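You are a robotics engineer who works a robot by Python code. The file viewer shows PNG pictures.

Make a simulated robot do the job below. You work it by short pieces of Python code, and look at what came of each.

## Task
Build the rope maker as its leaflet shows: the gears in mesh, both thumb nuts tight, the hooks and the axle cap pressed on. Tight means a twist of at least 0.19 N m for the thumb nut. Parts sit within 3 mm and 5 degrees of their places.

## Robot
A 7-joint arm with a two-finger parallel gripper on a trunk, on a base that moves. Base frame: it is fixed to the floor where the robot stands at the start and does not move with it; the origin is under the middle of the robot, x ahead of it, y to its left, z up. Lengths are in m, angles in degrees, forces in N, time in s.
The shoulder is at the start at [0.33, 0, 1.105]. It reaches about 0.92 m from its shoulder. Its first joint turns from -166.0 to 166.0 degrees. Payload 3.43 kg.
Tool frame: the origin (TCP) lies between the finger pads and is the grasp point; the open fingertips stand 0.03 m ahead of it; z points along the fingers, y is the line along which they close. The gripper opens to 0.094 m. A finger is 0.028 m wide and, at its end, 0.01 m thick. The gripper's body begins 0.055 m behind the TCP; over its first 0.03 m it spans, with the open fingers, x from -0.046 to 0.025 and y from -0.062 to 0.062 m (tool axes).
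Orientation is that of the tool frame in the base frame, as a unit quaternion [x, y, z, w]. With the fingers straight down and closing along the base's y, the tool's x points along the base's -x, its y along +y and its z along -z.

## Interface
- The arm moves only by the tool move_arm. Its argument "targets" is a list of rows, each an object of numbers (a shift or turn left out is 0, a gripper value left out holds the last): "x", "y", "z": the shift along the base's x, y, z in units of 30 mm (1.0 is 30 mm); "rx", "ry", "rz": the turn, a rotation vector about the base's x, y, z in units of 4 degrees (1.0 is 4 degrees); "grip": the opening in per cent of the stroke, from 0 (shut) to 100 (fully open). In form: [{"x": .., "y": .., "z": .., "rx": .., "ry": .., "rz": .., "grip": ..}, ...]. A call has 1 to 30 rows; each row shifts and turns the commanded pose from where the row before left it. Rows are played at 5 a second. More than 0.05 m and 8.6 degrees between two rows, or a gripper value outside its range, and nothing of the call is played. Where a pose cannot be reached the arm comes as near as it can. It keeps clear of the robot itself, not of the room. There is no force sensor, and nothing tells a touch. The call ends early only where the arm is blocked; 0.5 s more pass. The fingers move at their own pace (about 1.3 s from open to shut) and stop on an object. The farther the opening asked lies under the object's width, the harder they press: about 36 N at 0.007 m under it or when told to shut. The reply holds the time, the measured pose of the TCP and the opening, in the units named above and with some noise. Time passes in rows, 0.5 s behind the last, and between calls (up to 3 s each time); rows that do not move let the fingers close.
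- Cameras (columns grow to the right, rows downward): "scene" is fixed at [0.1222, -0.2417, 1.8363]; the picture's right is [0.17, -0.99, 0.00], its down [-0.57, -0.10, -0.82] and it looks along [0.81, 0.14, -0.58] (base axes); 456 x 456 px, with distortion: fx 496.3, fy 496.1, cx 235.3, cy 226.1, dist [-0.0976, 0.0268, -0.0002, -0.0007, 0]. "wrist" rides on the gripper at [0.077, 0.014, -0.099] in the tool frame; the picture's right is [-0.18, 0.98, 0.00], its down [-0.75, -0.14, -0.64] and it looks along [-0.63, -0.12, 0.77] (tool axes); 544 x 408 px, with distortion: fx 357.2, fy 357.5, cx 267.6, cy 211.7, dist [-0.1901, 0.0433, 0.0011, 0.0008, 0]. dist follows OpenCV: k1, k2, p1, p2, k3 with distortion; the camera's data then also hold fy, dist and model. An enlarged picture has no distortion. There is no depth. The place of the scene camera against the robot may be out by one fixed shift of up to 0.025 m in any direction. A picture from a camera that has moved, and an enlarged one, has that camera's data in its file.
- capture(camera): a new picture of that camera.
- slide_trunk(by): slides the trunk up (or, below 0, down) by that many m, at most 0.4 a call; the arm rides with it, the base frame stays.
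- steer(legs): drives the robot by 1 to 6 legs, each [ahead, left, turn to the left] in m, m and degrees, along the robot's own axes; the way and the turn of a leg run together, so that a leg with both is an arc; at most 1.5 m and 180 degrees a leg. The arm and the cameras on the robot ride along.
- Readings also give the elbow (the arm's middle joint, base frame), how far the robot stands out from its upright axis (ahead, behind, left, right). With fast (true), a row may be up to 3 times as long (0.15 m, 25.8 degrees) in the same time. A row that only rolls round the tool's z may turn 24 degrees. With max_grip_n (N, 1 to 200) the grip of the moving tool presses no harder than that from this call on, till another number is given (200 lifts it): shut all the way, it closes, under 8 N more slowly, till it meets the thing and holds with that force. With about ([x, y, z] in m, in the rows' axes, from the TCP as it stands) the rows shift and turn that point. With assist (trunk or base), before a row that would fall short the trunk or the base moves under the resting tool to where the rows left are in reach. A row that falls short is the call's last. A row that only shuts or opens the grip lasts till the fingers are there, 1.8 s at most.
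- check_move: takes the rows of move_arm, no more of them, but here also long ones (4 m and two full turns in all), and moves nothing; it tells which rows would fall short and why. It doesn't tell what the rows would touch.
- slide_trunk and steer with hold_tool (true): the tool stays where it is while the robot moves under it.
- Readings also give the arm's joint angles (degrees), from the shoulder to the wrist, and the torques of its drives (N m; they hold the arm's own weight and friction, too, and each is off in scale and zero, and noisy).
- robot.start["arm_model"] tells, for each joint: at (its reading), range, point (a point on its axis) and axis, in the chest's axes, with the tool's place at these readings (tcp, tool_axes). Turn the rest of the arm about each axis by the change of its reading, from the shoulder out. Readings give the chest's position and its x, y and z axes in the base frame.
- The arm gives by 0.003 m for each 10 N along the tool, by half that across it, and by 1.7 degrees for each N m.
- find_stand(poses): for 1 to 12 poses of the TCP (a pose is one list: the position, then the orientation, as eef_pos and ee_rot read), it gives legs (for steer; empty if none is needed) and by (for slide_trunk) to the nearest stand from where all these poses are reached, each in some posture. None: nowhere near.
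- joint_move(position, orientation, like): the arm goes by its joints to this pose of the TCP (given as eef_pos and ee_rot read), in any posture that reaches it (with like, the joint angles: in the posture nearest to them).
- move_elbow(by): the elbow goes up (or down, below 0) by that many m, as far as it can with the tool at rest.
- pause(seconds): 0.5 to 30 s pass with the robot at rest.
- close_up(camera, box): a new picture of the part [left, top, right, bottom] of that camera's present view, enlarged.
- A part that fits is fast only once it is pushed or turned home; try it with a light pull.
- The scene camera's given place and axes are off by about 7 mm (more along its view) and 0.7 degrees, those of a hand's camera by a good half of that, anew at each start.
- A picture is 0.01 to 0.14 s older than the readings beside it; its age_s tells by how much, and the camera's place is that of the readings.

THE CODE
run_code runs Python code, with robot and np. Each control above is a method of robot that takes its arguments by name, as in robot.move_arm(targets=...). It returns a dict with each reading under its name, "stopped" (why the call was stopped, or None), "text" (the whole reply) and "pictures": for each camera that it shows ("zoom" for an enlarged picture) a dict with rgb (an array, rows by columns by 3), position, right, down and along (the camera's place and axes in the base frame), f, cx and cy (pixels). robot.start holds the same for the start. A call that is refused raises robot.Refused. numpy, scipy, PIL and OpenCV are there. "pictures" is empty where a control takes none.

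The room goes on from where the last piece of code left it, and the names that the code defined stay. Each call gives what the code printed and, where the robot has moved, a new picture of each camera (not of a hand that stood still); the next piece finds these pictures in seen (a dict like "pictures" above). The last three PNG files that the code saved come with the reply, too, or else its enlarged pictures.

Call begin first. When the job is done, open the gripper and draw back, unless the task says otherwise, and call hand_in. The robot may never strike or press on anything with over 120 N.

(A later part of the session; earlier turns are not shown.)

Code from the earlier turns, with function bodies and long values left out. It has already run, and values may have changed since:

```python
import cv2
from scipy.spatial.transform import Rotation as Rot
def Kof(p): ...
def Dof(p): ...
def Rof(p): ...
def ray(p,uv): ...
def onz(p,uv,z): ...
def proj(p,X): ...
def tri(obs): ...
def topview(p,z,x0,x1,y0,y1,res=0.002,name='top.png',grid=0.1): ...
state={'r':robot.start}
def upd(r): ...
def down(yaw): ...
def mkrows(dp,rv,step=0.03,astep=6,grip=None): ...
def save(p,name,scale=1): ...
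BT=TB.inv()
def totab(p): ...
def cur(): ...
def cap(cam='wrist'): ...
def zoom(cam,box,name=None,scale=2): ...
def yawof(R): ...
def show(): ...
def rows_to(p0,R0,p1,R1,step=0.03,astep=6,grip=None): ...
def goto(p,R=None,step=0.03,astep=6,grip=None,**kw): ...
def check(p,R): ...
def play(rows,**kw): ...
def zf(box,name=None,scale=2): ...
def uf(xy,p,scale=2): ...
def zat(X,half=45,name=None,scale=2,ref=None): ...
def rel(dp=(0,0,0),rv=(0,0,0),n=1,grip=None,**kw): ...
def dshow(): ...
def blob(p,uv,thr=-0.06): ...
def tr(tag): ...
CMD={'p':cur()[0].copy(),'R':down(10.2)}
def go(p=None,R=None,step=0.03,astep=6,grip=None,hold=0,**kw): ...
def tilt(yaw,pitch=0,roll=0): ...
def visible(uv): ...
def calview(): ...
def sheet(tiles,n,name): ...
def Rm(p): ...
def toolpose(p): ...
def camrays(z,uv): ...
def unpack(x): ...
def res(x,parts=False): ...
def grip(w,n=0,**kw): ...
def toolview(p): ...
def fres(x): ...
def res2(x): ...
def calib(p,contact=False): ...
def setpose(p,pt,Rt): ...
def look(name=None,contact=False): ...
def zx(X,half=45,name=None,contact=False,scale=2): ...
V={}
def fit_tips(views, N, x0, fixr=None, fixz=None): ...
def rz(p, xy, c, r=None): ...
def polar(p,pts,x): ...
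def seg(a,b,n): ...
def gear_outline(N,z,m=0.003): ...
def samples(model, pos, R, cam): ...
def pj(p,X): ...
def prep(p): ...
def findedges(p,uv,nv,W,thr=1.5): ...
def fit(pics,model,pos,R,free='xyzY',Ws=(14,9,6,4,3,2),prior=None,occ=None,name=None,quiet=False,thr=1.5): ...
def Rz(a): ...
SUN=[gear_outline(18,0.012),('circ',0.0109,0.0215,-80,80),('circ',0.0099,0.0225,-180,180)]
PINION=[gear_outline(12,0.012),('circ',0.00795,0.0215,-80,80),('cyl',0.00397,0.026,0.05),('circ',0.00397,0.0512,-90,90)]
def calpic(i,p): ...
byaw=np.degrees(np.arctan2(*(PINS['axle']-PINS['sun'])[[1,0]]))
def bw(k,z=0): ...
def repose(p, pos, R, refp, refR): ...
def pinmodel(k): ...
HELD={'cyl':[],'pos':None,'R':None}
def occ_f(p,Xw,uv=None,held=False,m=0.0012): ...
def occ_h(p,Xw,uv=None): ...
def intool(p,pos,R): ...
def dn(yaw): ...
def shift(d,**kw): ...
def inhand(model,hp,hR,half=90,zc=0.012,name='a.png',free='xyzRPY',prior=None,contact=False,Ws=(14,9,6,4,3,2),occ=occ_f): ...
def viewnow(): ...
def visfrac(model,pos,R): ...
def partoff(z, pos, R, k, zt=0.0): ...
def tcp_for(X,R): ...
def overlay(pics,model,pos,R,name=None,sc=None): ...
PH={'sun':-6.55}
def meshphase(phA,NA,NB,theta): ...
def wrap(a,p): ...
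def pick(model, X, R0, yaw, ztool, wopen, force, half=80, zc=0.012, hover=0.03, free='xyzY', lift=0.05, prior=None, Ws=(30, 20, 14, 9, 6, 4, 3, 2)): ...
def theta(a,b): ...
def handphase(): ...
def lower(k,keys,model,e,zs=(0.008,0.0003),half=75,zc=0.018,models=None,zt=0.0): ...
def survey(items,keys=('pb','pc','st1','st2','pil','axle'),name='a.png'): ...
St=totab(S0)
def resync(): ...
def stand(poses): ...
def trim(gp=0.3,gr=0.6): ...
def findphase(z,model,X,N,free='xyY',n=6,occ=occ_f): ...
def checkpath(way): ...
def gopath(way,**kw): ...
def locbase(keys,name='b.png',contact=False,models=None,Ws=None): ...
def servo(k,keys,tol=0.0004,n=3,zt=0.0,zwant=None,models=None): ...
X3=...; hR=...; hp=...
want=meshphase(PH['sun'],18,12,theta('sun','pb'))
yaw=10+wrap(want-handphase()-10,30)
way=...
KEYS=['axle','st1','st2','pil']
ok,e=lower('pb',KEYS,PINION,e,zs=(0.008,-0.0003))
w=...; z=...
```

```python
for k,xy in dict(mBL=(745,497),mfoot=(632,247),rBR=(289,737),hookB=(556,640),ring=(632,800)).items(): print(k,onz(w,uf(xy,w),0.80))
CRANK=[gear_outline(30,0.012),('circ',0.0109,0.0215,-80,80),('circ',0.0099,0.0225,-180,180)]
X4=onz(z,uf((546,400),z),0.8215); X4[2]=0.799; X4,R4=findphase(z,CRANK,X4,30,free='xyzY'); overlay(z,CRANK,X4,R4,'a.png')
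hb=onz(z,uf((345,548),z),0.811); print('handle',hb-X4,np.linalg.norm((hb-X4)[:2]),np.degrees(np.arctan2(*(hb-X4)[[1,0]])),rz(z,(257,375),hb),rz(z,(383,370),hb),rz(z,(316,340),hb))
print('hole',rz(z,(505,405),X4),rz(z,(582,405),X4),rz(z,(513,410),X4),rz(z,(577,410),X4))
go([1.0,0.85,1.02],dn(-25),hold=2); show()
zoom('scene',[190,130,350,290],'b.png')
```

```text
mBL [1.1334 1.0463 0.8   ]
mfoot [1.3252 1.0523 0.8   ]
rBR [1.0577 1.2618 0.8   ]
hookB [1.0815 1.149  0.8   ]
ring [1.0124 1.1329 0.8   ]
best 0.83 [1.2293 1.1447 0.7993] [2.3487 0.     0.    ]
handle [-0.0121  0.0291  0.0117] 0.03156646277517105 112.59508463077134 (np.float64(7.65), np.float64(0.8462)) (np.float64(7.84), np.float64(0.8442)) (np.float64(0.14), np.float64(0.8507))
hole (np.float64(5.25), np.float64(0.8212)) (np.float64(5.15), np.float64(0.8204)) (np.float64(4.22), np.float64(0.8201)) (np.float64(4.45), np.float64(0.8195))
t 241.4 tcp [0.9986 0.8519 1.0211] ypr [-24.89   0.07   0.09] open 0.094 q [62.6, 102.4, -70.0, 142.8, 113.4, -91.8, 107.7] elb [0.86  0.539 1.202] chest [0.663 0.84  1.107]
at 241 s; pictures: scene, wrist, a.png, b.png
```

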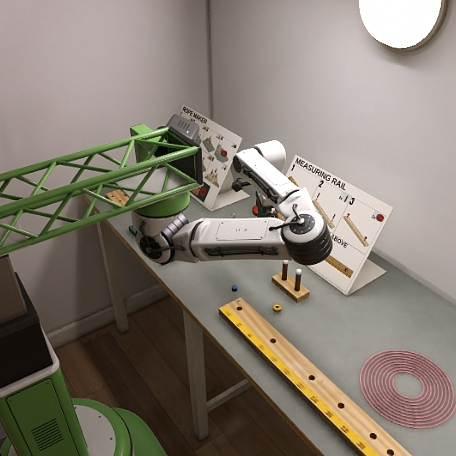

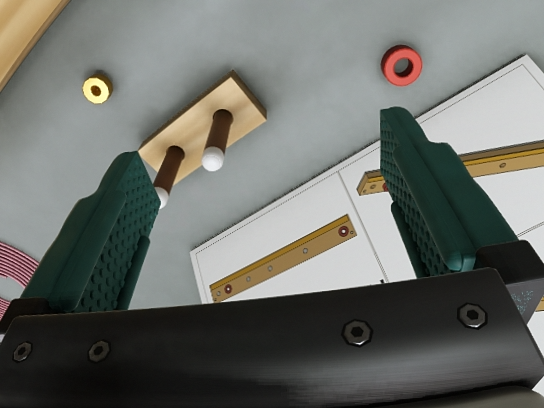

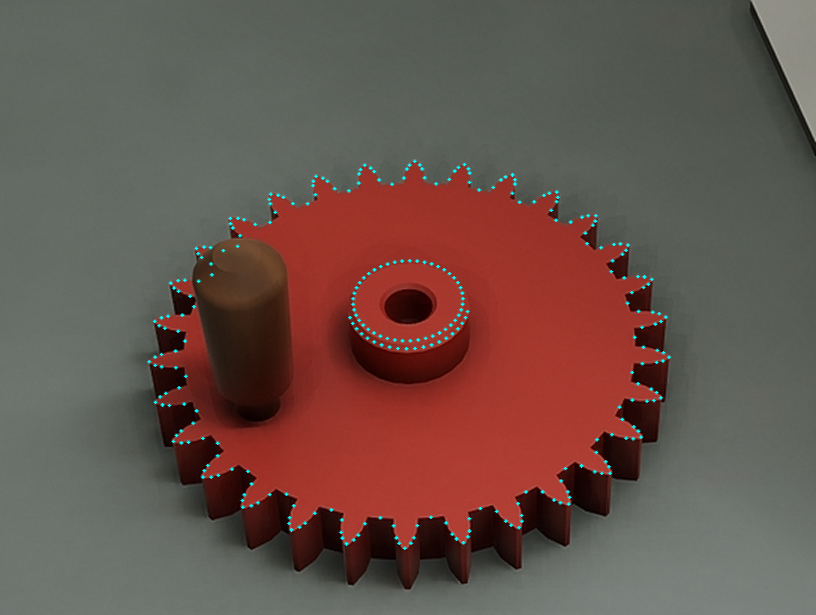

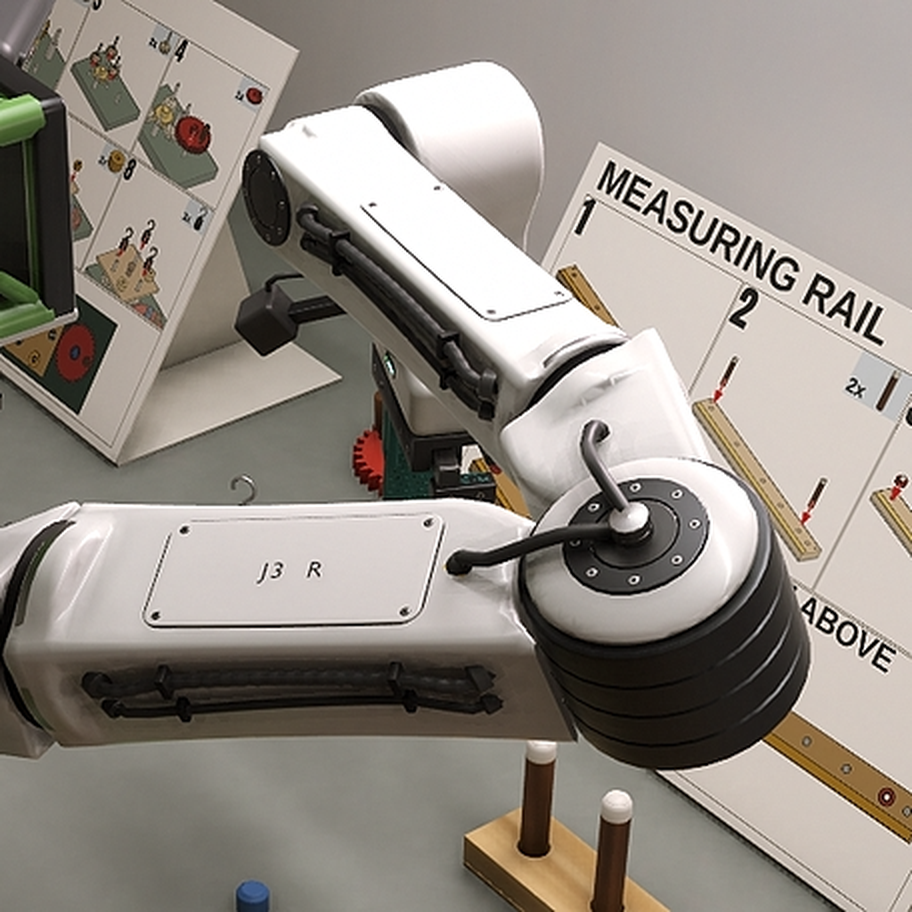

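```python
SOFF=np.array([-0.022,0.009,0.0])
def szoom(X,half=60):
    s=dict(St); s['position']=St['position']+SOFF; u,v=proj(s,X); u=min(max(u,half),456-half); v=min(max(v,half),456-half)
    z=zoom('scene',[u-half,v-half,u+half,v+half]); z['position']=z['position']+SOFF; return z
def handpic(name):
    p,R=cur(); z=szoom(p+[0,0,0.1],75); im=cv2.resize(z['rgb'],None,fx=2,fy=2,interpolation=cv2.INTER_CUBIC)
    def line(a,b,c):
        A,B=[(proj(z,p+R.apply(q))+0.5)*2-0.5 for q in(a,b)]; cv2.line(im,tuple(map(int,A)),tuple(map(int,B)),c,1)
    for zz in [0.03,-0.055,-0.085,-0.115,-0.145,-0.205]:
        line([-0.05,0,zz],[0.1,0,zz],(255,0,0)); line([0,-0.05,zz],[0,0.05,zz],(0,255,0))
    line([0,0,0.03],[0,0,-0.205],(0,0,255)); line([0.05,0,0.03],[0.05,0,-0.205],(255,255,0)); line([0,0.05,0.03],[0,0.05,-0.205],(0,255,255))
    save(im,name)
go([0.97,0.33,1.05],dn(-90),grip=45,hold=3); trim(); handpic('a.png'); show()
go(None,dn(0),hold=2); handpic('b.png')
```

```text
t 245.7 tcp [0.9698 0.3314 1.0492] ypr [-90.18   0.06   0.15] open 0.0426 q [95.6, 100.5, -79.0, 85.9, 99.8, -101.5, 82.5] elb [0.663 0.473 1.182] chest [0.663 0.84  1.108]
at 249 s; pictures: scene, wrist, a.png, b.png
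```

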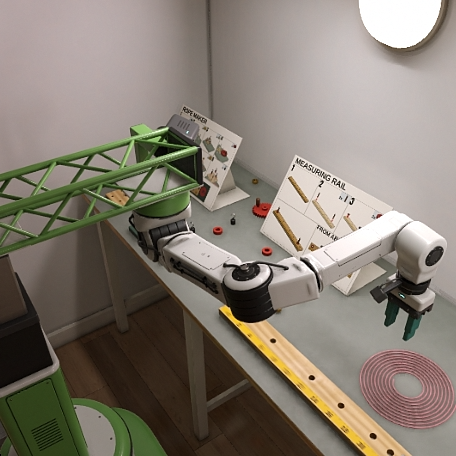

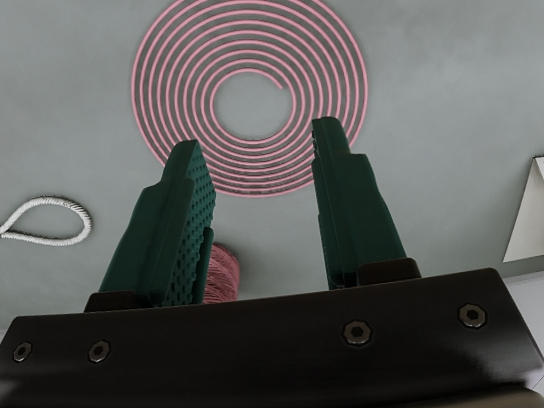

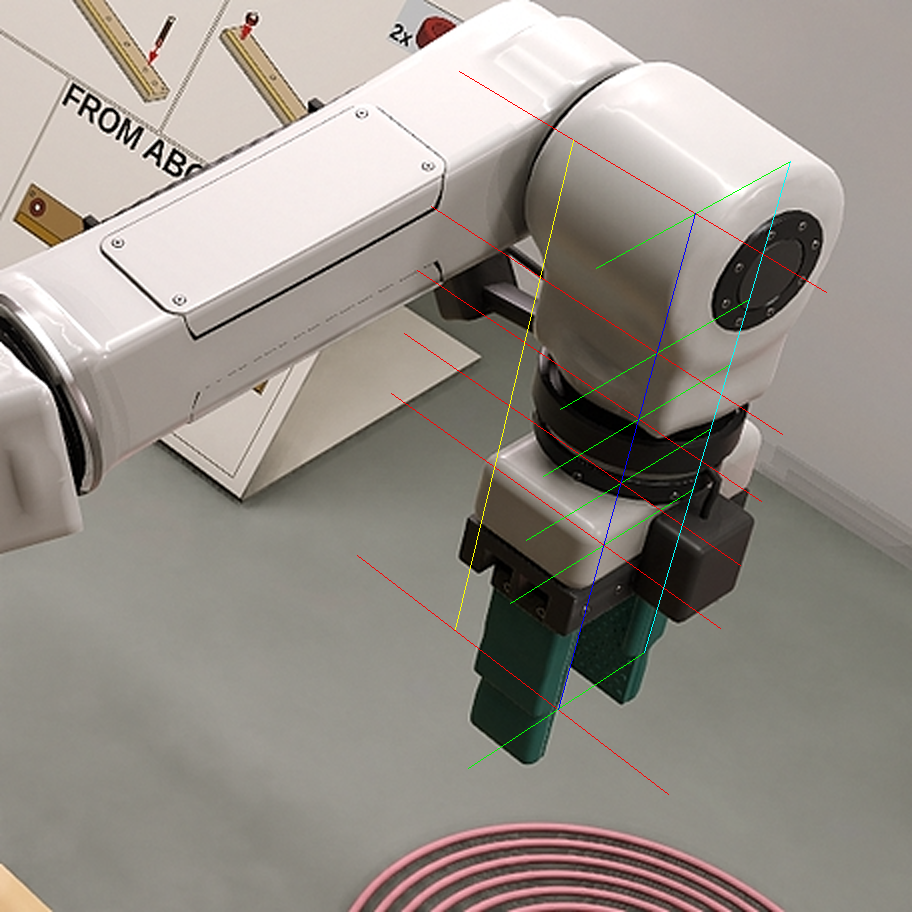

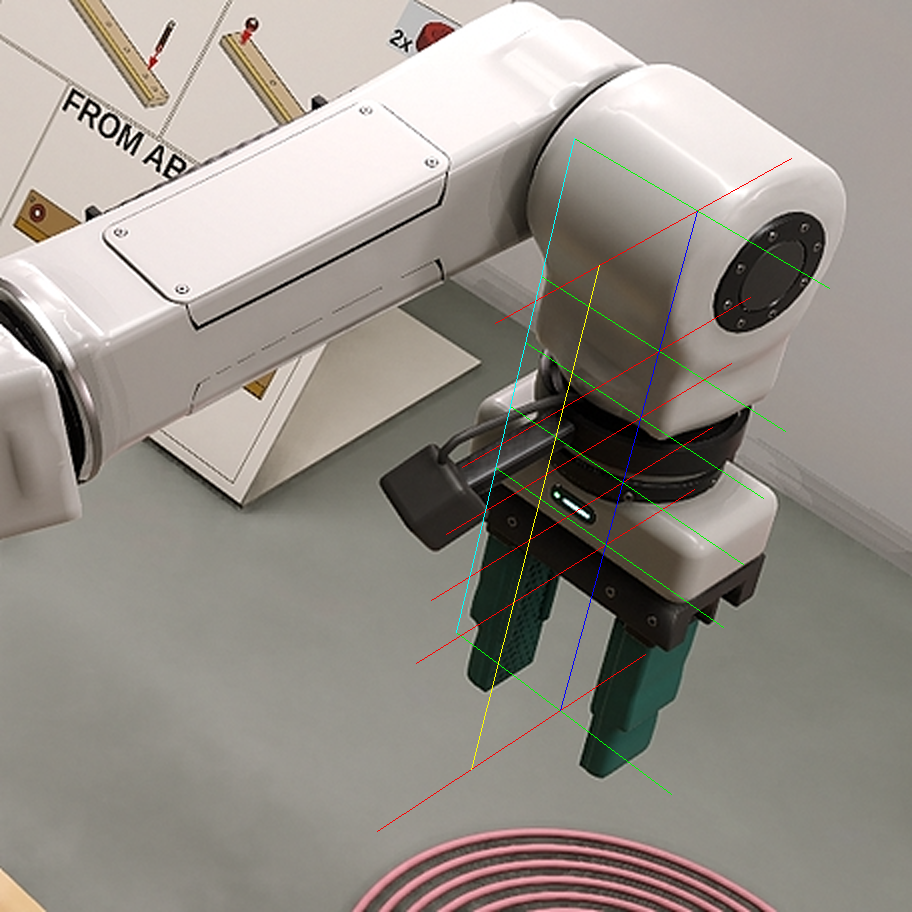

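```python
AM=robot.start['arm_model']; Q0=np.array(AM['at']); AP=np.array(AM['point']); AA=np.array(AM['axis']); AA/=np.linalg.norm(AA,axis=1)[:,None]
def fk(q,cp=None,cR=None):
    r=state['r']
    if cp is None: cp=BT.apply(r['chest position'])
    if cR is None: cR=BT*Rot.from_matrix(np.array(r['chest axes']).T)
    R=cR; t=np.array(cp,float); pts=[];axs=[]
    for i in range(7):
        pts.append(t+R.apply(AP[i])); axs.append(R.apply(AA[i]))
        Ri=Rot.from_rotvec(AA[i]*np.radians(q[i]-Q0[i])); t=t+R.apply(AP[i]-Ri.apply(AP[i])); R=R*Ri
    return np.array(pts),np.array(axs),t+R.apply(AM['tcp']),R*Rot.from_matrix(np.array(AM['tool_axes']).T)
pts,axs,t_,R_=fk(state['r']['joint angles']); print(pts,axs,t_,cur()[0],yawof(R_))
def boxpts(lo,hi,n=5):
    g=np.stack(np.meshgrid(*[np.linspace(a,b,n) for a,b in zip(lo,hi)]),-1).reshape(-1,3); return g
def cylpts(c,ax,r,a0,a1):
    u=np.cross(ax,[0.3,0.5,0.81]);u/=np.linalg.norm(u);v=np.cross(ax,u);an=np.linspace(0,2*np.pi,16,endpoint=False)
    return np.vstack([c+ax*s+r*(np.outer(np.cos(an),u)+np.outer(np.sin(an),v)) for s in np.linspace(a0,a1,max(2,int(abs(a1-a0)/0.02)+1))])
def handpts(t,R,w=0.04):
    H={'fingers':np.vstack([boxpts([-.014,-w/2-.011,0.016],[.014,w/2+.011,.03],3),boxpts([-.015,-w/2-.02,-.055],[.015,w/2+.02,.016],3)]),
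       'body':np.vstack([boxpts([-.026,-.06,-.108],[.026,.06,-.055]),boxpts([-.05,-.02,-.108],[-.02,.02,-.06],3)]),
       'flange':cylpts(np.zeros(3),np.array([0,0,1.]),0.043,-0.15,-0.108),'camera':boxpts([.03,-.01,-.135],[.11,.04,-.08],4)}
    return {k:t+R.apply(v) for k,v in H.items()}
def armpts(q,cp=None,cR=None,w=0.04):
    pts,axs,t,R=fk(q,cp,cR); H=handpts(t,R,w); W_=pts[5]; a6=axs[5]; E=pts[3]; f=(W_-E)/np.linalg.norm(W_-E); s=SIDE
    H['wrist']=np.vstack([cylpts(W_,a6*s,0.047,-0.05,0.045),cylpts(W_,R.apply([0,0,1]),0.05,0,0.06)])
    H['fork']=cylpts(W_,a6*s,0.04,0.04,0.095)
    B=E+f*0.11; A=W_+a6*s*0.065; H['forearm']=np.vstack([cylpts(B,(A-B)/np.linalg.norm(A-B),0.048,0,np.linalg.norm(A-B)),cylpts(E,f,0.055,0,0.12)])
    H['elbow']=cylpts(E,axs[3],0.06,-0.065,0.065); S_=pts[1]; H['upper']=cylpts(S_,(E-S_)/np.linalg.norm(E-S_),0.062,-0.06,np.linalg.norm(E-S_))
    return H
SIDE=1 if axs[5]@np.cross([0,0,1],pts[5]-pts[3])>0 else -1; print(SIDE)
def quadpts(a,b,c,d,n=60):
    s=np.linspace(0,1,n)[:,None,None];t=np.linspace(0,1,n)[None,:,None];a,b,c,d=map(np.array,(a,b,c,d))
    return ((a*(1-s)+b*s)*(1-t)+(d*(1-s)+c*s)*t).reshape(-1,3)
from scipy.spatial import cKDTree
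OBS={'measuring':cKDTree(np.vstack([quadpts((1.133,1.047,.8),(1.15,.632,.8),(1.302,.638,1.062),(1.284,1.053,1.062)),quadpts((1.325,1.0,.8),(1.34,.69,.8),(1.27,.69,1.0),(1.255,1.0,1.0))])),
     'rope':cKDTree(np.vstack([quadpts((1.057,1.261,.8),(1.05,1.672,.8),(1.207,1.678,1.062),(1.215,1.266,1.062)),quadpts((1.255,1.3,.8),(1.245,1.63,.8),(1.17,1.63,1.0),(1.18,1.3,1.0))]))}
WALLV=1.385; WALLU=1.72
def clear(H=None,verbose=True):
    H=H or armpts(state['r']['joint angles'],w=state['r']['opening']); out=[]
    for k,v in H.items():
        for o,T in OBS.items(): out.append((T.query(v)[0].min(),k,o))
        out.append((WALLV-v[:,0].max(),k,'wall')); out.append((WALLU-v[:,1].max(),k,'leftwall'))
        if k not in('fingers',): out.append((v[:,2].min()-0.8,k,'table'))
    out.sort()
    if verbose: print([(round(d*1000),k,o) for d,k,o in out[:5]])
    return out[0][0]
for yw in(-30,-40,-50,-60): print(yw,end=' '); clear(handpts([1.2293,1.1447,0.842],down(yw)))
way=[([1.0,0.6,1.05],dn(-10)),([1.02,0.85,1.02],dn(-20)),([1.06,1.15,1.0],dn(-40))]
gopath(way); show(); clear()
print(checkpath([([1.2293,1.1447,0.95],dn(-40)),([1.2293,1.1447,0.842],dn(-40))]))
```

```text
[[0.6627 0.8399 1.2077]
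 [0.6627 0.8398 1.1077]
 [0.6523 0.7316 1.1308]
 [0.665  0.4764 1.1906]
 [0.7614 0.4258 1.2162]
 [0.9707 0.3316 1.2553]
 [0.9704 0.3314 1.1853]] [[ 0.0001  0.0001 -1.    ]
 [-0.9954  0.0955  0.    ]
 [-0.0934 -0.9737  0.2077]
 [-0.1413  0.2195  0.9653]
 [ 0.9755 -0.1354  0.1736]
 [-0.1381 -0.9904  0.0037]
 [-0.0041 -0.0032 -1.    ]] [0.9699 0.3309 1.0503] [0.9704 0.3316 1.0512] [ 0.3524  0.2335 -0.1806]
-1
-30 [(29, 'body', 'measuring'), (30, 'camera', 'rope'), (51, 'flange', 'measuring'), (60, 'fingers', 'measuring'), (88, 'flange', 'rope')]
-40 [(20, 'camera', 'rope'), (32, 'body', 'measuring'), (52, 'flange', 'measuring'), (59, 'fingers', 'measuring'), (88, 'flange', 'rope')]
-50 [(23, 'camera', 'rope'), (37, 'body', 'measuring'), (51, 'flange', 'measuring'), (60, 'fingers', 'measuring'), (88, 'flange', 'rope')]
-60 [(26, 'camera', 'rope'), (43, 'body', 'measuring'), (51, 'flange', 'measuring'), (63, 'fingers', 'measuring'), (88, 'flange', 'rope')]
9 every row is in reach
t 256.7 tcp [1.0617 1.151  1.0003] ypr [-39.89   0.18  -0.32] open 0.0426 q [11.0, 107.7, -88.1, 110.6, 107.6, -85.7, 139.1] elb [1.018 0.811 1.22 ] chest [0.663 0.84  1.107]
[(107, 'fingers', 'rope'), (116, 'body', 'rope'), (153, 'camera', 'rope'), (154, 'flange', 'rope'), (165, 'wrist', 'rope')]
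3 every row is in reach
True
at 257 s; pictures: scene, wrist
```

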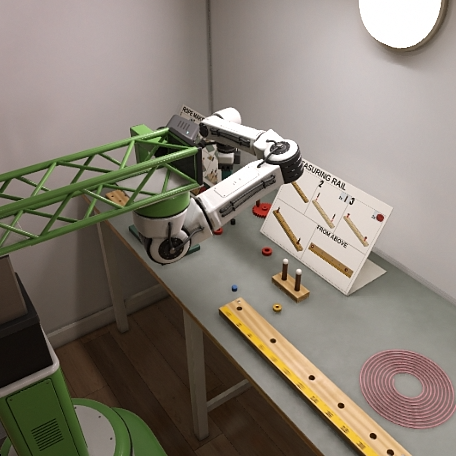

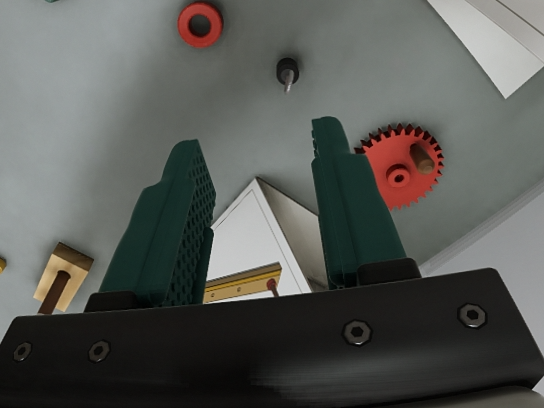

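```python
def gosafe(p,R=None,n=4,mind=0.012,**kw):
    p0,R0=CMD['p'].copy(),CMD['R']; R=R0 if R is None else R; p=np.array(p,float); rv=(R*R0.inv()).as_rotvec()
    for i in range(1,n+1):
        if not go(p0+(p-p0)*i/n,Rot.from_rotvec(rv*i/n)*R0,**kw): return False
        if clear()<mind: print('TOO NEAR'); return False
    return True
ok=gosafe([1.2293,1.147,0.93],dn(-40),n=5,grip=38) and gosafe([1.2293,1.1447,0.88],n=2); show()
z=zx(X4+[0,0,0.012],125); X4b,R4b=fit(z,CRANK,X4,R4,occ=occ_f,name='a.png',Ws=(20,14,9,6,4,3,2))
szoom(cur()[0]+[0,0,0.1],60);save(szoom(cur()[0]+[0,0,0.1],60),'b.png',1.5)
```

```text
[(86, 'fingers', 'rope'), (90, 'body', 'rope'), (121, 'camera', 'rope'), (127, 'flange', 'rope'), (136, 'wrist', 'rope')]
[(66, 'body', 'rope'), (70, 'fingers', 'rope'), (94, 'camera', 'rope'), (102, 'flange', 'rope'), (107, 'fingers', 'measuring')]
[(51, 'body', 'rope'), (67, 'camera', 'rope'), (75, 'fingers', 'rope'), (81, 'body', 'measuring'), (83, 'flange', 'rope')]
[(43, 'camera', 'rope'), (53, 'body', 'rope'), (57, 'body', 'measuring'), (64, 'fingers', 'measuring'), (73, 'wrist', 'rope')]
[(18, 'camera', 'rope'), (43, 'body', 'measuring'), (60, 'fingers', 'measuring'), (61, 'flange', 'measuring'), (62, 'wrist', 'measuring')]
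[(15, 'camera', 'rope'), (37, 'body', 'measuring'), (52, 'wrist', 'measuring'), (56, 'flange', 'measuring'), (59, 'fingers', 'measuring')]
[(16, 'camera', 'rope'), (35, 'body', 'measuring'), (43, 'wrist', 'measuring'), (55, 'flange', 'measuring'), (59, 'fingers', 'measuring')]
t 263.6 tcp [1.2304 1.1464 0.8811] ypr [-39.57   0.02  -0.49] open 0.0362 q [1.7, 92.9, -98.9, 74.4, 95.5, -82.5, 111.9] elb [1.036 0.867 1.124] chest [0.663 0.841 1.114]
fit [1228.55 1144.76  798.54] ypr [2.28 0.   0.  ] inl 204/305 rms 0.36
at 264 s; pictures: scene, wrist, a.png, b.png
```

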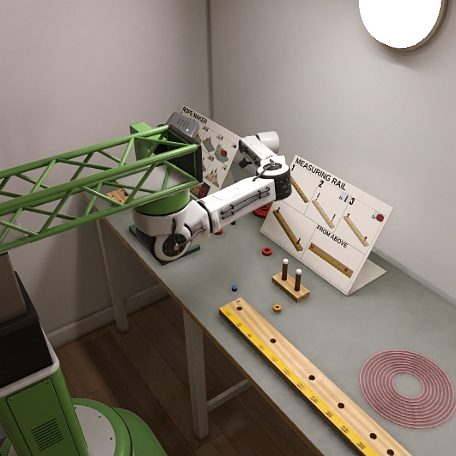

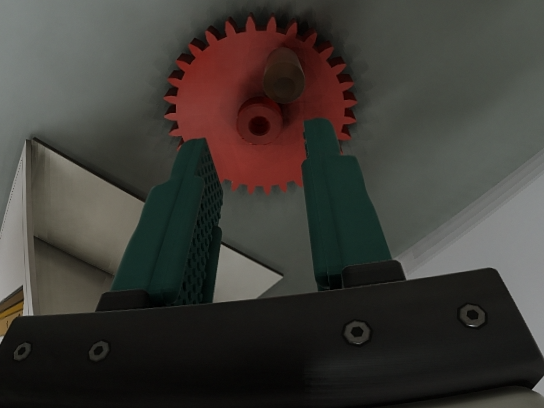

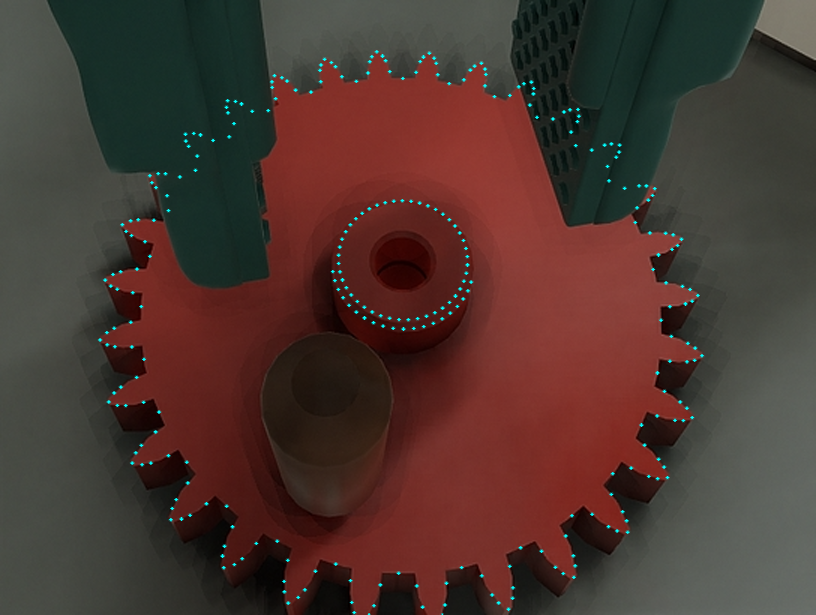

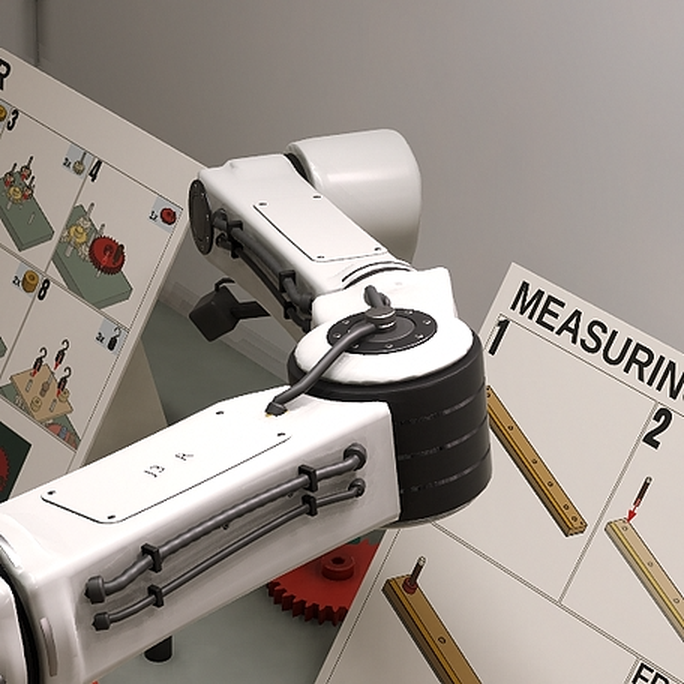

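```python
trim(0,0.6)
hp,hR=pick(CRANK,X4b,R4b,-40,0.0432,0.036,36,half=135,zc=0.012,hover=0.03,lift=0.03,Ws=(20,14,9,6,4,3,2)); clear()
hp,hR=inhand(CRANK,hp,hR,half=135,zc=0.012); show()
```

```text
fit [1228.3  1144.69  798.57] ypr [2.3 0.  0. ] inl 206/305 rms 0.39
part - tcp [ -0.2308  -0.4619 -73.4368]
fit [1228.09 1144.71  798.91] ypr [2.35 0.   0.  ] inl 170/305 rms 0.35
part - tcp [ -0.1766   0.1061 -47.2747]
fit [1227.98 1145.02  798.67] ypr [2.31 0.   0.  ] inl 164/305 rms 0.38
part - tcp [ -0.6539   0.2061 -43.1106]
fit [1227.98 1144.6   798.17] ypr [2.3 0.  0. ] inl 166/305 rms 0.36
part - tcp [  0.0017  -0.4934 -43.6047]
opening 0.021
[(17, 'camera', 'rope'), (34, 'body', 'measuring'), (41, 'wrist', 'measuring'), (53, 'flange', 'measuring'), (65, 'fingers', 'measuring')]
fit [1228.77 1145.12  829.06] ypr [ 2.35 -0.14  0.09] inl 148/305 rms 0.33
in hand [-0.39  0.07 43.13] [42.57 -0.13 -0.21] open 0.021
t 269.6 tcp [1.228  1.1453 0.873 ] ypr [-40.22   0.23   0.25] open 0.021 q [2.4, 91.4, -98.0, 75.5, 93.5, -82.4, 113.1] elb [1.034 0.86  1.117] chest [0.663 0.841 1.114]
at 270 s; pictures: scene, wrist, b.png, a.png
```

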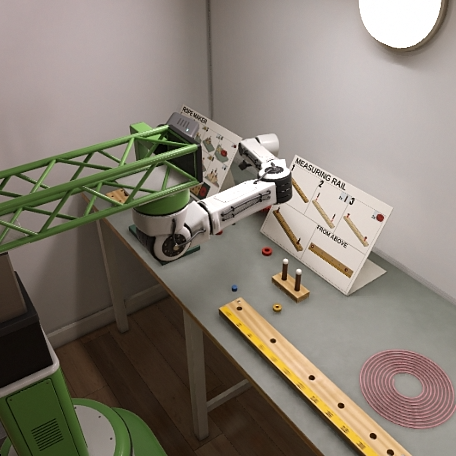

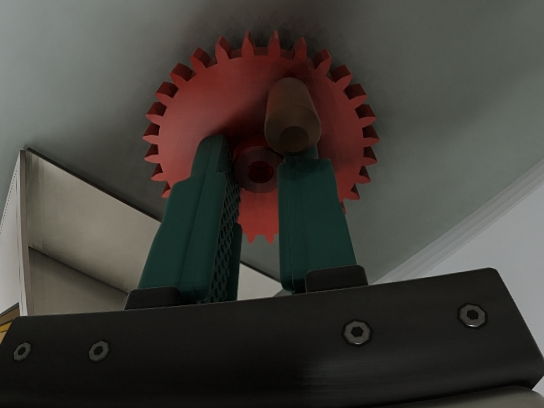

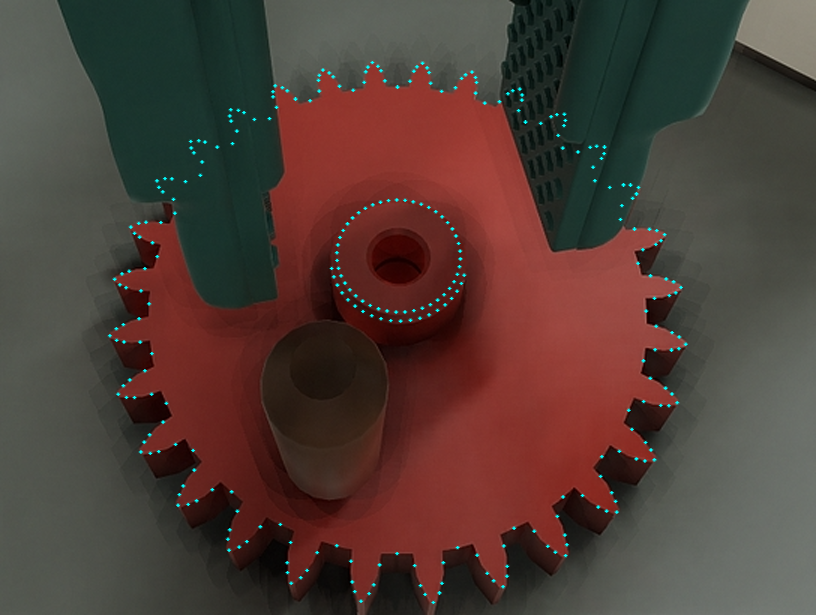

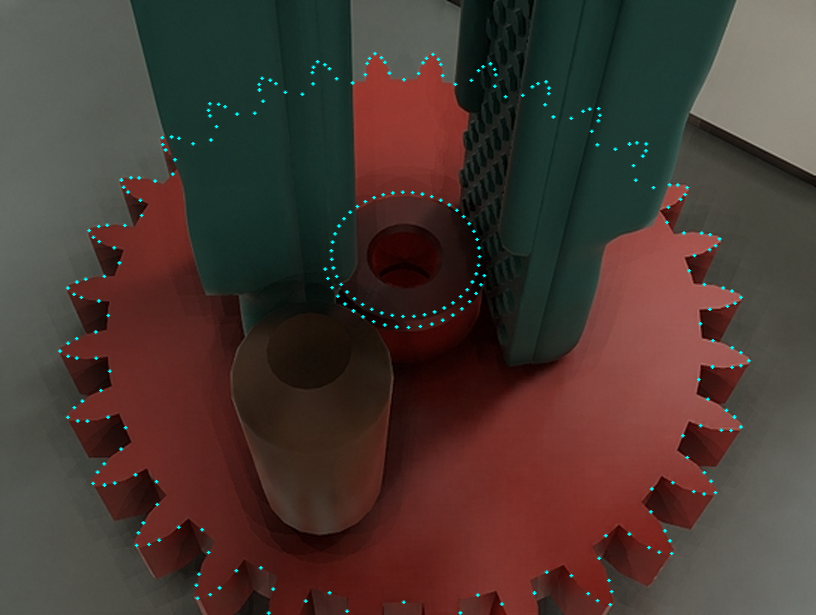

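```python
ha=np.radians(109.5)
HELD.update(cyl=[(0.0477,0,0.012),(0.011,0.012,0.0225),(0.008,0.012,0.052,(0.0315*np.cos(ha),0.0315*np.sin(ha)))],pos=hp,R=hR,box=[])
d=bw('axle')-(bw('pb')+[0.0007,0.0002,0]); th=np.degrees(np.arctan2(d[1],d[0]))
want=meshphase(PH['pb'],12,30,th); y0=byaw-109.5+360-handphase(); yaw=y0+wrap(want-handphase()-y0,12); print(want,y0,yaw)
ok=gosafe([1.228,1.145,0.93],n=2,step=0.012) and gosafe([1.06,1.15,0.99],n=4,step=0.02)
way=[([0.95,1.15,0.99],dn(-10)),([0.9,1.15,0.99],dn(60)),(tcp_for(bw('axle',0.11),dn(yaw)),dn(yaw))]
KEYS=['st1','st2','pil']
if ok and checkpath(way+[(tcp_for(bw('axle',0.0),dn(yaw)),dn(yaw))]) and gopath(way,step=0.02):
    shift([0,0,-0.04],hold=2,step=0.012); trim(); show()
    hp,hR=inhand(CRANK,hp,hR,half=135,zc=0.012); HELD.update(pos=hp,R=hR)
    L=locbase(KEYS); e,_=partoff(*L,'axle')
```

```text
91.62774497284396 118.98470023181545 121.0590126507665
[(17, 'camera', 'rope'), (36, 'body', 'measuring'), (49, 'wrist', 'measuring'), (54, 'flange', 'measuring'), (63, 'fingers', 'measuring')]
[(20, 'camera', 'rope'), (43, 'body', 'measuring'), (60, 'flange', 'measuring'), (61, 'wrist', 'measuring'), (64, 'fingers', 'measuring')]
[(49, 'camera', 'rope'), (55, 'body', 'rope'), (60, 'body', 'measuring'), (70, 'fingers', 'measuring'), (76, 'flange', 'rope')]
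[(57, 'body', 'rope'), (80, 'camera', 'rope'), (82, 'fingers', 'rope'), (91, 'flange', 'rope'), (93, 'body', 'measuring')]
[(82, 'body', 'rope'), (88, 'fingers', 'rope'), (111, 'camera', 'rope'), (118, 'flange', 'rope'), (126, 'wrist', 'rope')]
[(111, 'body', 'rope'), (112, 'fingers', 'rope'), (149, 'camera', 'rope'), (150, 'flange', 'rope'), (160, 'wrist', 'rope')]
9 would fall short: row 8, 9 (row 8: the arm would meet the robot's body; short by 0.023 m and 20.0 degrees; another posture of the arm reaches the last pose; with assist the robot looks for a place from which the rows are in reach)
at 276 s; pictures: scene, wrist
```

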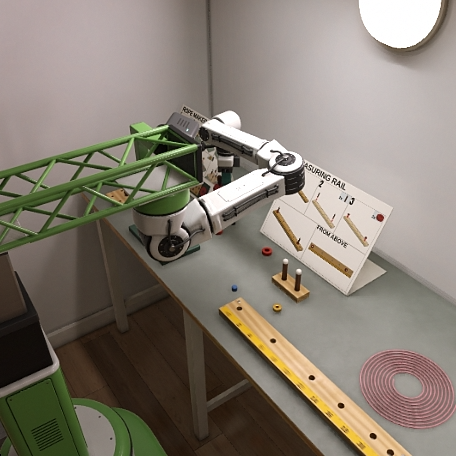

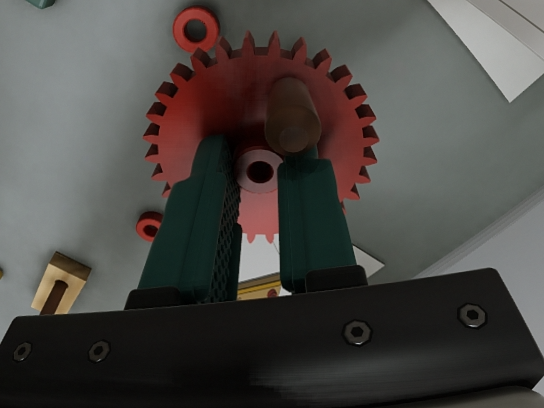

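```python
r=upd(robot.steer(legs=[[-0.2,0,0]])); resync(); show()
way=[([0.85,1.15,0.99],dn(40)),(tcp_for(bw('axle',0.11),dn(yaw)),dn(yaw))]
if checkpath(way+[(tcp_for(bw('axle',0.0),dn(yaw)),dn(yaw))]) and gopath(way,step=0.02):
    shift([0,0,-0.04],hold=2,step=0.012); trim(); show()
    hp,hR=inhand(CRANK,hp,hR,half=135,zc=0.012); HELD.update(pos=hp,R=hR)
    L=locbase(KEYS); e,_=partoff(*L,'axle')
```

```text
t 277.3 tcp [0.8607 1.1522 0.9899] ypr [-40.22   0.32   0.01] open 0.021 q [11.0, 100.4, -84.9, 111.9, 101.5, -90.6, 141.8] elb [0.828 0.809 1.184] chest [0.463 0.841 1.115]
9 every row is in reach
8 every row is in reach
t 285.8 tcp [0.8293 1.1435 0.9345] ypr [120.94  -0.19   0.43] open 0.021 q [11.9, 86.2, -84.1, 119.6, 90.1, -96.8, -13.3] elb [0.833 0.803 1.099] chest [0.462 0.841 1.121]
fit [ 828.8  1144.23  890.25] ypr [163.52  -0.65  -0.01] inl 147/305 rms 0.40
in hand [-0.32  0.09 43.12] [42.54 -0.1  -0.14] open 0.021
base ['st1'] [ 0.58  2.51 -4.79] [0.   0.02 0.02] q 0.39
part - place [-1.15 -2.25 75.67] ypr [163.52  -0.67  -0.03]
at 286 s; pictures: scene, wrist, a.png, b.png
```

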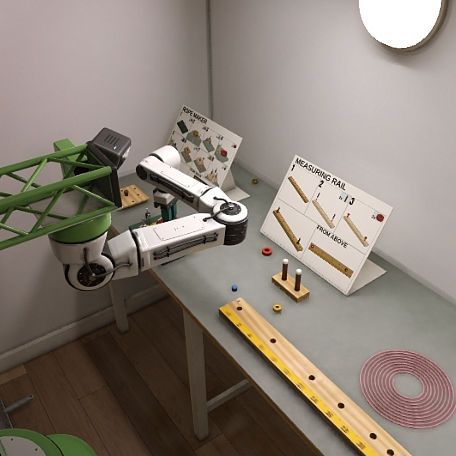

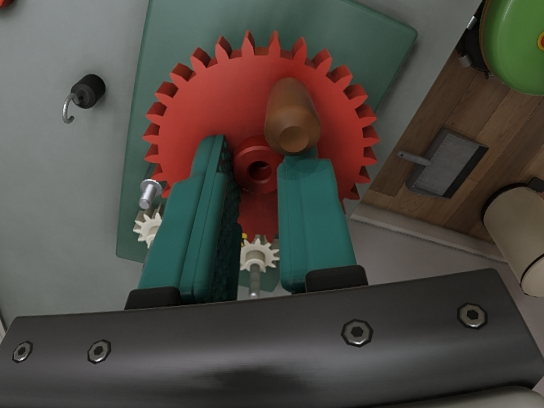

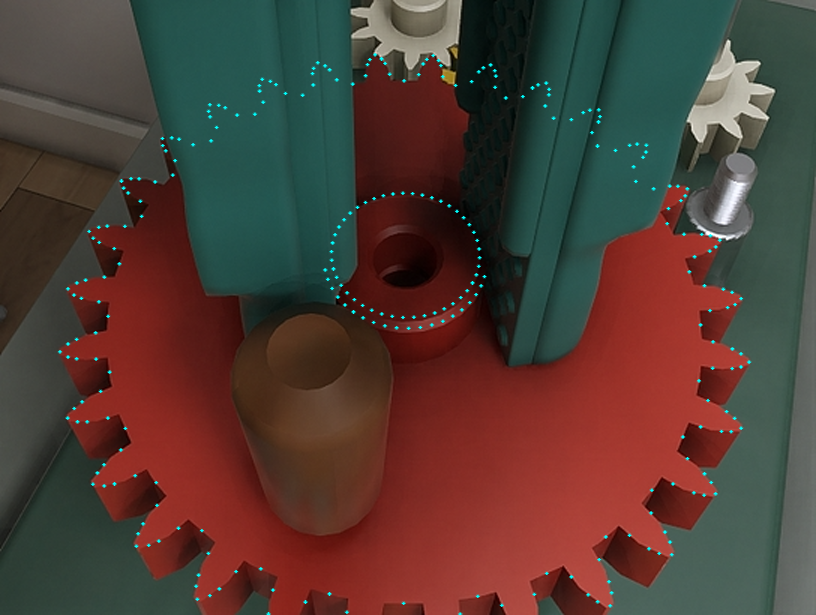

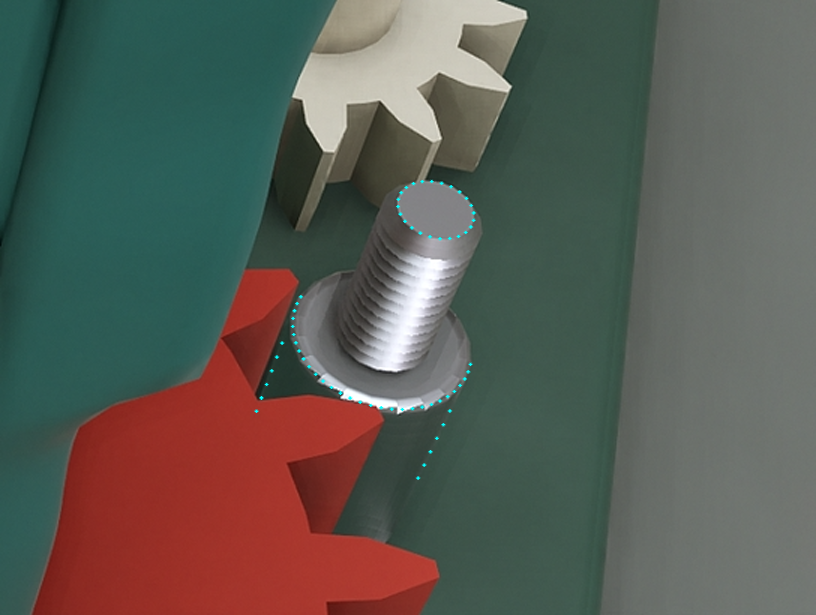

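```python
c0=CMD['p'].copy(); bs=[]
for d in [(0.06,0.03,0),(0.05,0.05,0.003),(-0.045,0.02,0)]:
    go(c0+d,hold=2,step=0.015); L=locbase(KEYS+['axle'])
    if L is not None:
        e,ypr=partoff(*L,'axle'); bs.append(e-CMD['p']); print('back at c0:',(bs[-1]+c0)*1000)
go(c0,hold=2,step=0.015)
```

```text
base ['st2', 'axle'] [ 0.26 -0.82 -0.59] [-0.04  0.    0.02] q 0.68
part - place [59.11 31.15 71.68] ypr [163.66  -0.1   -0.28]
back at c0: [-0.8923  1.1531 71.6794]
base ['st2', 'pil', 'axle'] [ 0.65  0.36 -0.48] [ 0.02 -0.03  0.06] q 0.73
part - place [49.21 50.04 74.76] ypr [163.61  -0.01  -0.25]
back at c0: [-0.7904  0.0394 71.7567]
base ['st1', 'axle'] [-0.3  -0.53 -0.53] [-0.02 -0.    0.07] q 0.88
part - place [-44.74  20.8   72.16] ypr [163.63  -0.1   -0.24]
back at c0: [ 0.2634  0.8006 72.157 ]
at 292 s; pictures: scene, wrist, b.png
```

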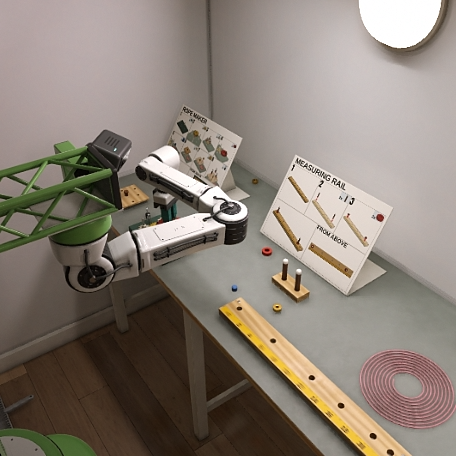

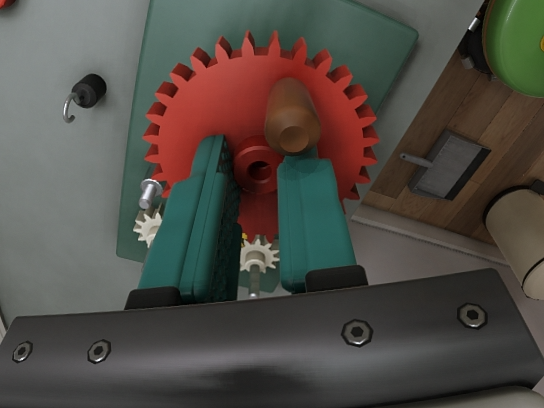

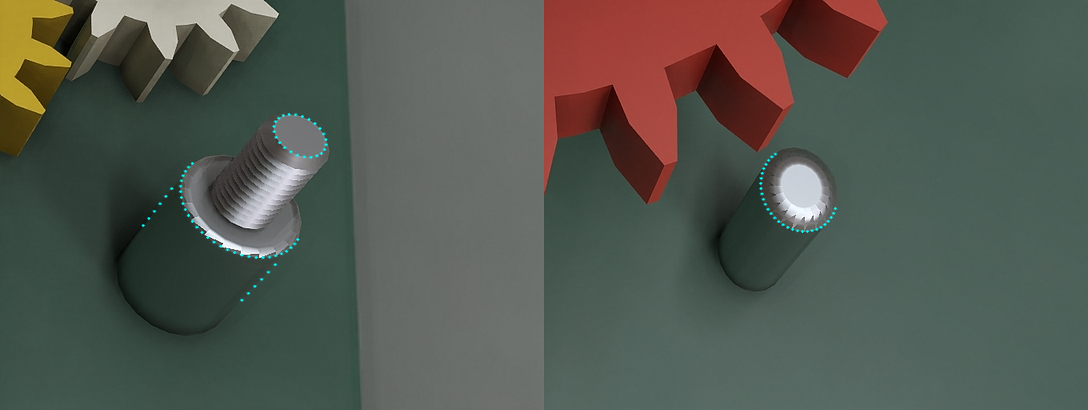

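```python
e=np.mean(bs,0)+CMD['p']; shift([-e[0],-e[1],0.036-e[2]],step=0.008,hold=1); zc_=0.036
for zz in (0.024,0.014,0.007,0.0):
    shift([0,0,zz-zc_],step=0.002,hold=1); zc_=zz
    a,b=inhand(CRANK,HELD['pos'],HELD['R'],half=135,zc=0.012,contact=True)
    lag=cur()[0]-CMD['p']; print(zz,'lag',(lag*1000).round(1))
    if np.linalg.norm(a-HELD['pos'])>0.001 or np.degrees((b*HELD['R'].inv()).magnitude())>1.0 or lag[2]>0.003: print('NOT AS EXPECTED'); break
```

```text
fit [ 829.88 1144.68  844.56] ypr [163.58  -0.24  -0.15] inl 153/305 rms 0.41
in hand [-0.34  0.11 43.06] [42.54 -0.19 -0.18] open 0.021
0.024 lag [-0.1  1.   0.8]
fit [ 828.67 1143.18  833.8 ] ypr [163.56  -0.22  -0.09] inl 151/305 rms 0.39
in hand [-0.34  0.1  43.07] [42.54 -0.19 -0.16] open 0.021
0.014 lag [-0.6  0.2  1.2]
fit [ 830.69 1145.02  826.25] ypr [163.63  -0.2   -0.06] inl 150/305 rms 0.37
in hand [-0.34  0.1  43.06] [42.53 -0.18 -0.16] open 0.021
0.007 lag [-1.5  1.5  0.6]
fit [ 829.59 1143.8   819.84] ypr [163.58  -0.11  -0.21] inl 153/305 rms 0.34
in hand [-0.35  0.1  43.04] [42.52 -0.2  -0.18] open 0.021
0.0 lag [0.1 1.1 0.4]
at 299 s; pictures: scene, wrist, a.png
```

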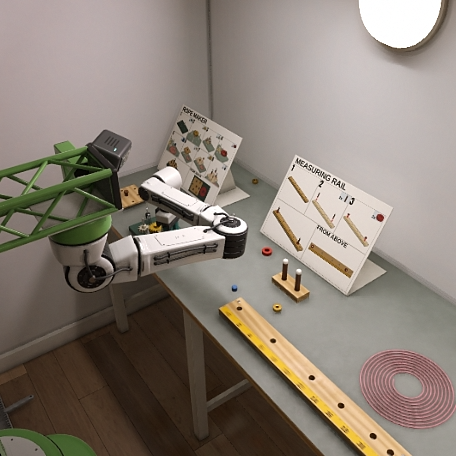

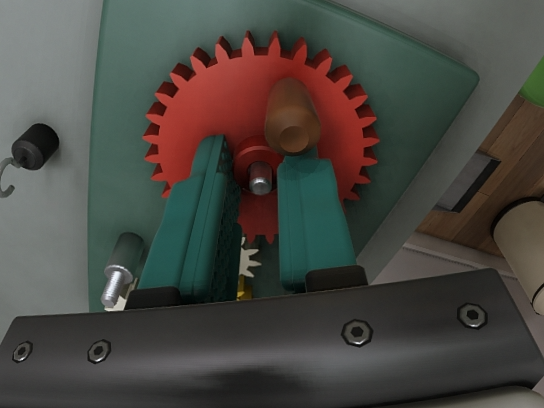

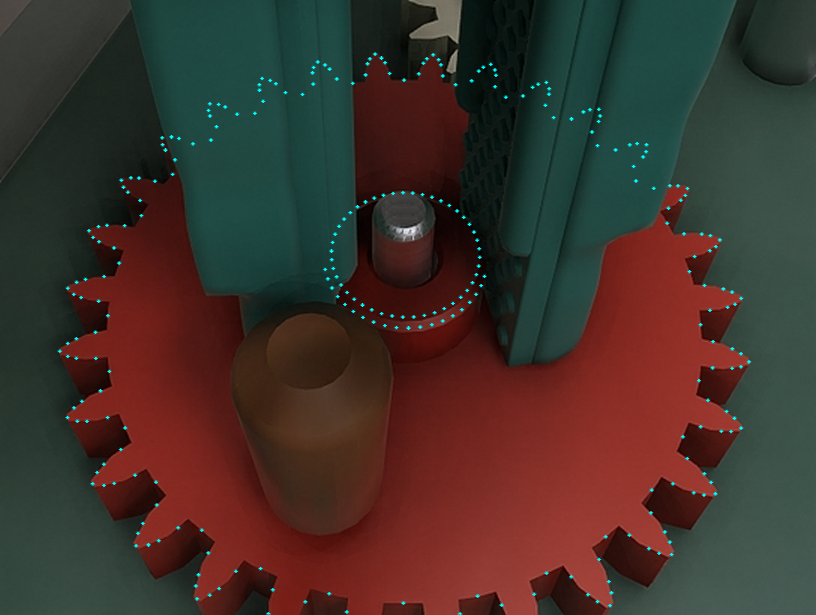

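```python
grip(0.032,1); HELD['pos']=None
shift([0,0,0.07],step=0.012); go([0.82,1.19,0.96],dn(10),grip=100,hold=4); trim()
survey([('axle',CRANK,163.6,125,0.012),('pb',PINION,PH['pb'],60,0.025)],keys=('st1','st2','pil','axle'),name='b.png')
XC=np.array([0.8826,0.8543,0.799])
if gopath([([0.85,1.0,0.98],dn(10)),([XC[0],XC[1],0.90],dn(10))]):
    shift([0,0,0],hold=1); V['cap1']=zx(XC+[0,0,0.008],45,'a.png')
    go([XC[0]-0.045,XC[1],0.865],tilt(10,18),hold=2); V['cap2']=zx(XC+[0,0,0.008],45,'c.png'); show()
```

```text
base ['st1', 'st2', 'pil', 'axle'] [-0.69  0.23 -0.33] [-0.06 -0.04  0.18] q 0.86
axle [ 0.51 -0.1  -0.53] [163.62   0.3    0.17] 0.94
pb [ 0.54  0.37 -1.06] [102.38   0.08  -0.02] 0.95
4 every row is in reach
time: 311.4
eef_pos: [1.2016, 0.0069, 0.8687]
ee_rot: [0.296, 0.945, -0.038, 0.135]
opening: 0.0933
joint angles: [62.9, 51.5, -87.1, 146.8, 52.3, -114.8, 58.6]
joint torques: [0.21, 11.54, 5.23, 3.28, -1.03, 0.17, 0.07]
elbow: [0.8689, -0.0224, 0.886]
out of reach, approached as far as the arm can: row 4 (row 4: joint 4, 6 at its end (1 is at the shoulder); short by 0.007 m and 2.0 degrees)
joints allow a turn about the tool's z of: [110.0, -230.0]
trunk travel left (down, up): [-0.31, 0.3]
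robot x, y, heading: [0.6873, 0.4993, -44.8]
stands out: [0.741, 0.45, 0.333, 0.324]
chest position: [0.922, 0.2676, 1.1154]
chest axes: [[0.7095, -0.7047, -0.0002], [0.7047, 0.7095, 0.0], [0.0001, -0.0001, 1.0]]
CMD reset
off by [7.2 0.2 3.7] 1.96
t 311.4 tcp [0.8448 0.8545 0.8687] ypr [ 10.15 -16.11   0.48] open 0.0933 q [62.9, 51.5, -87.1, 146.8, 52.3, -114.8, 58.6] elb [0.63  0.599 0.886] chest [0.463 0.841 1.115]
at 311 s; pictures: scene, wrist, b.png, a.png, c.png
```

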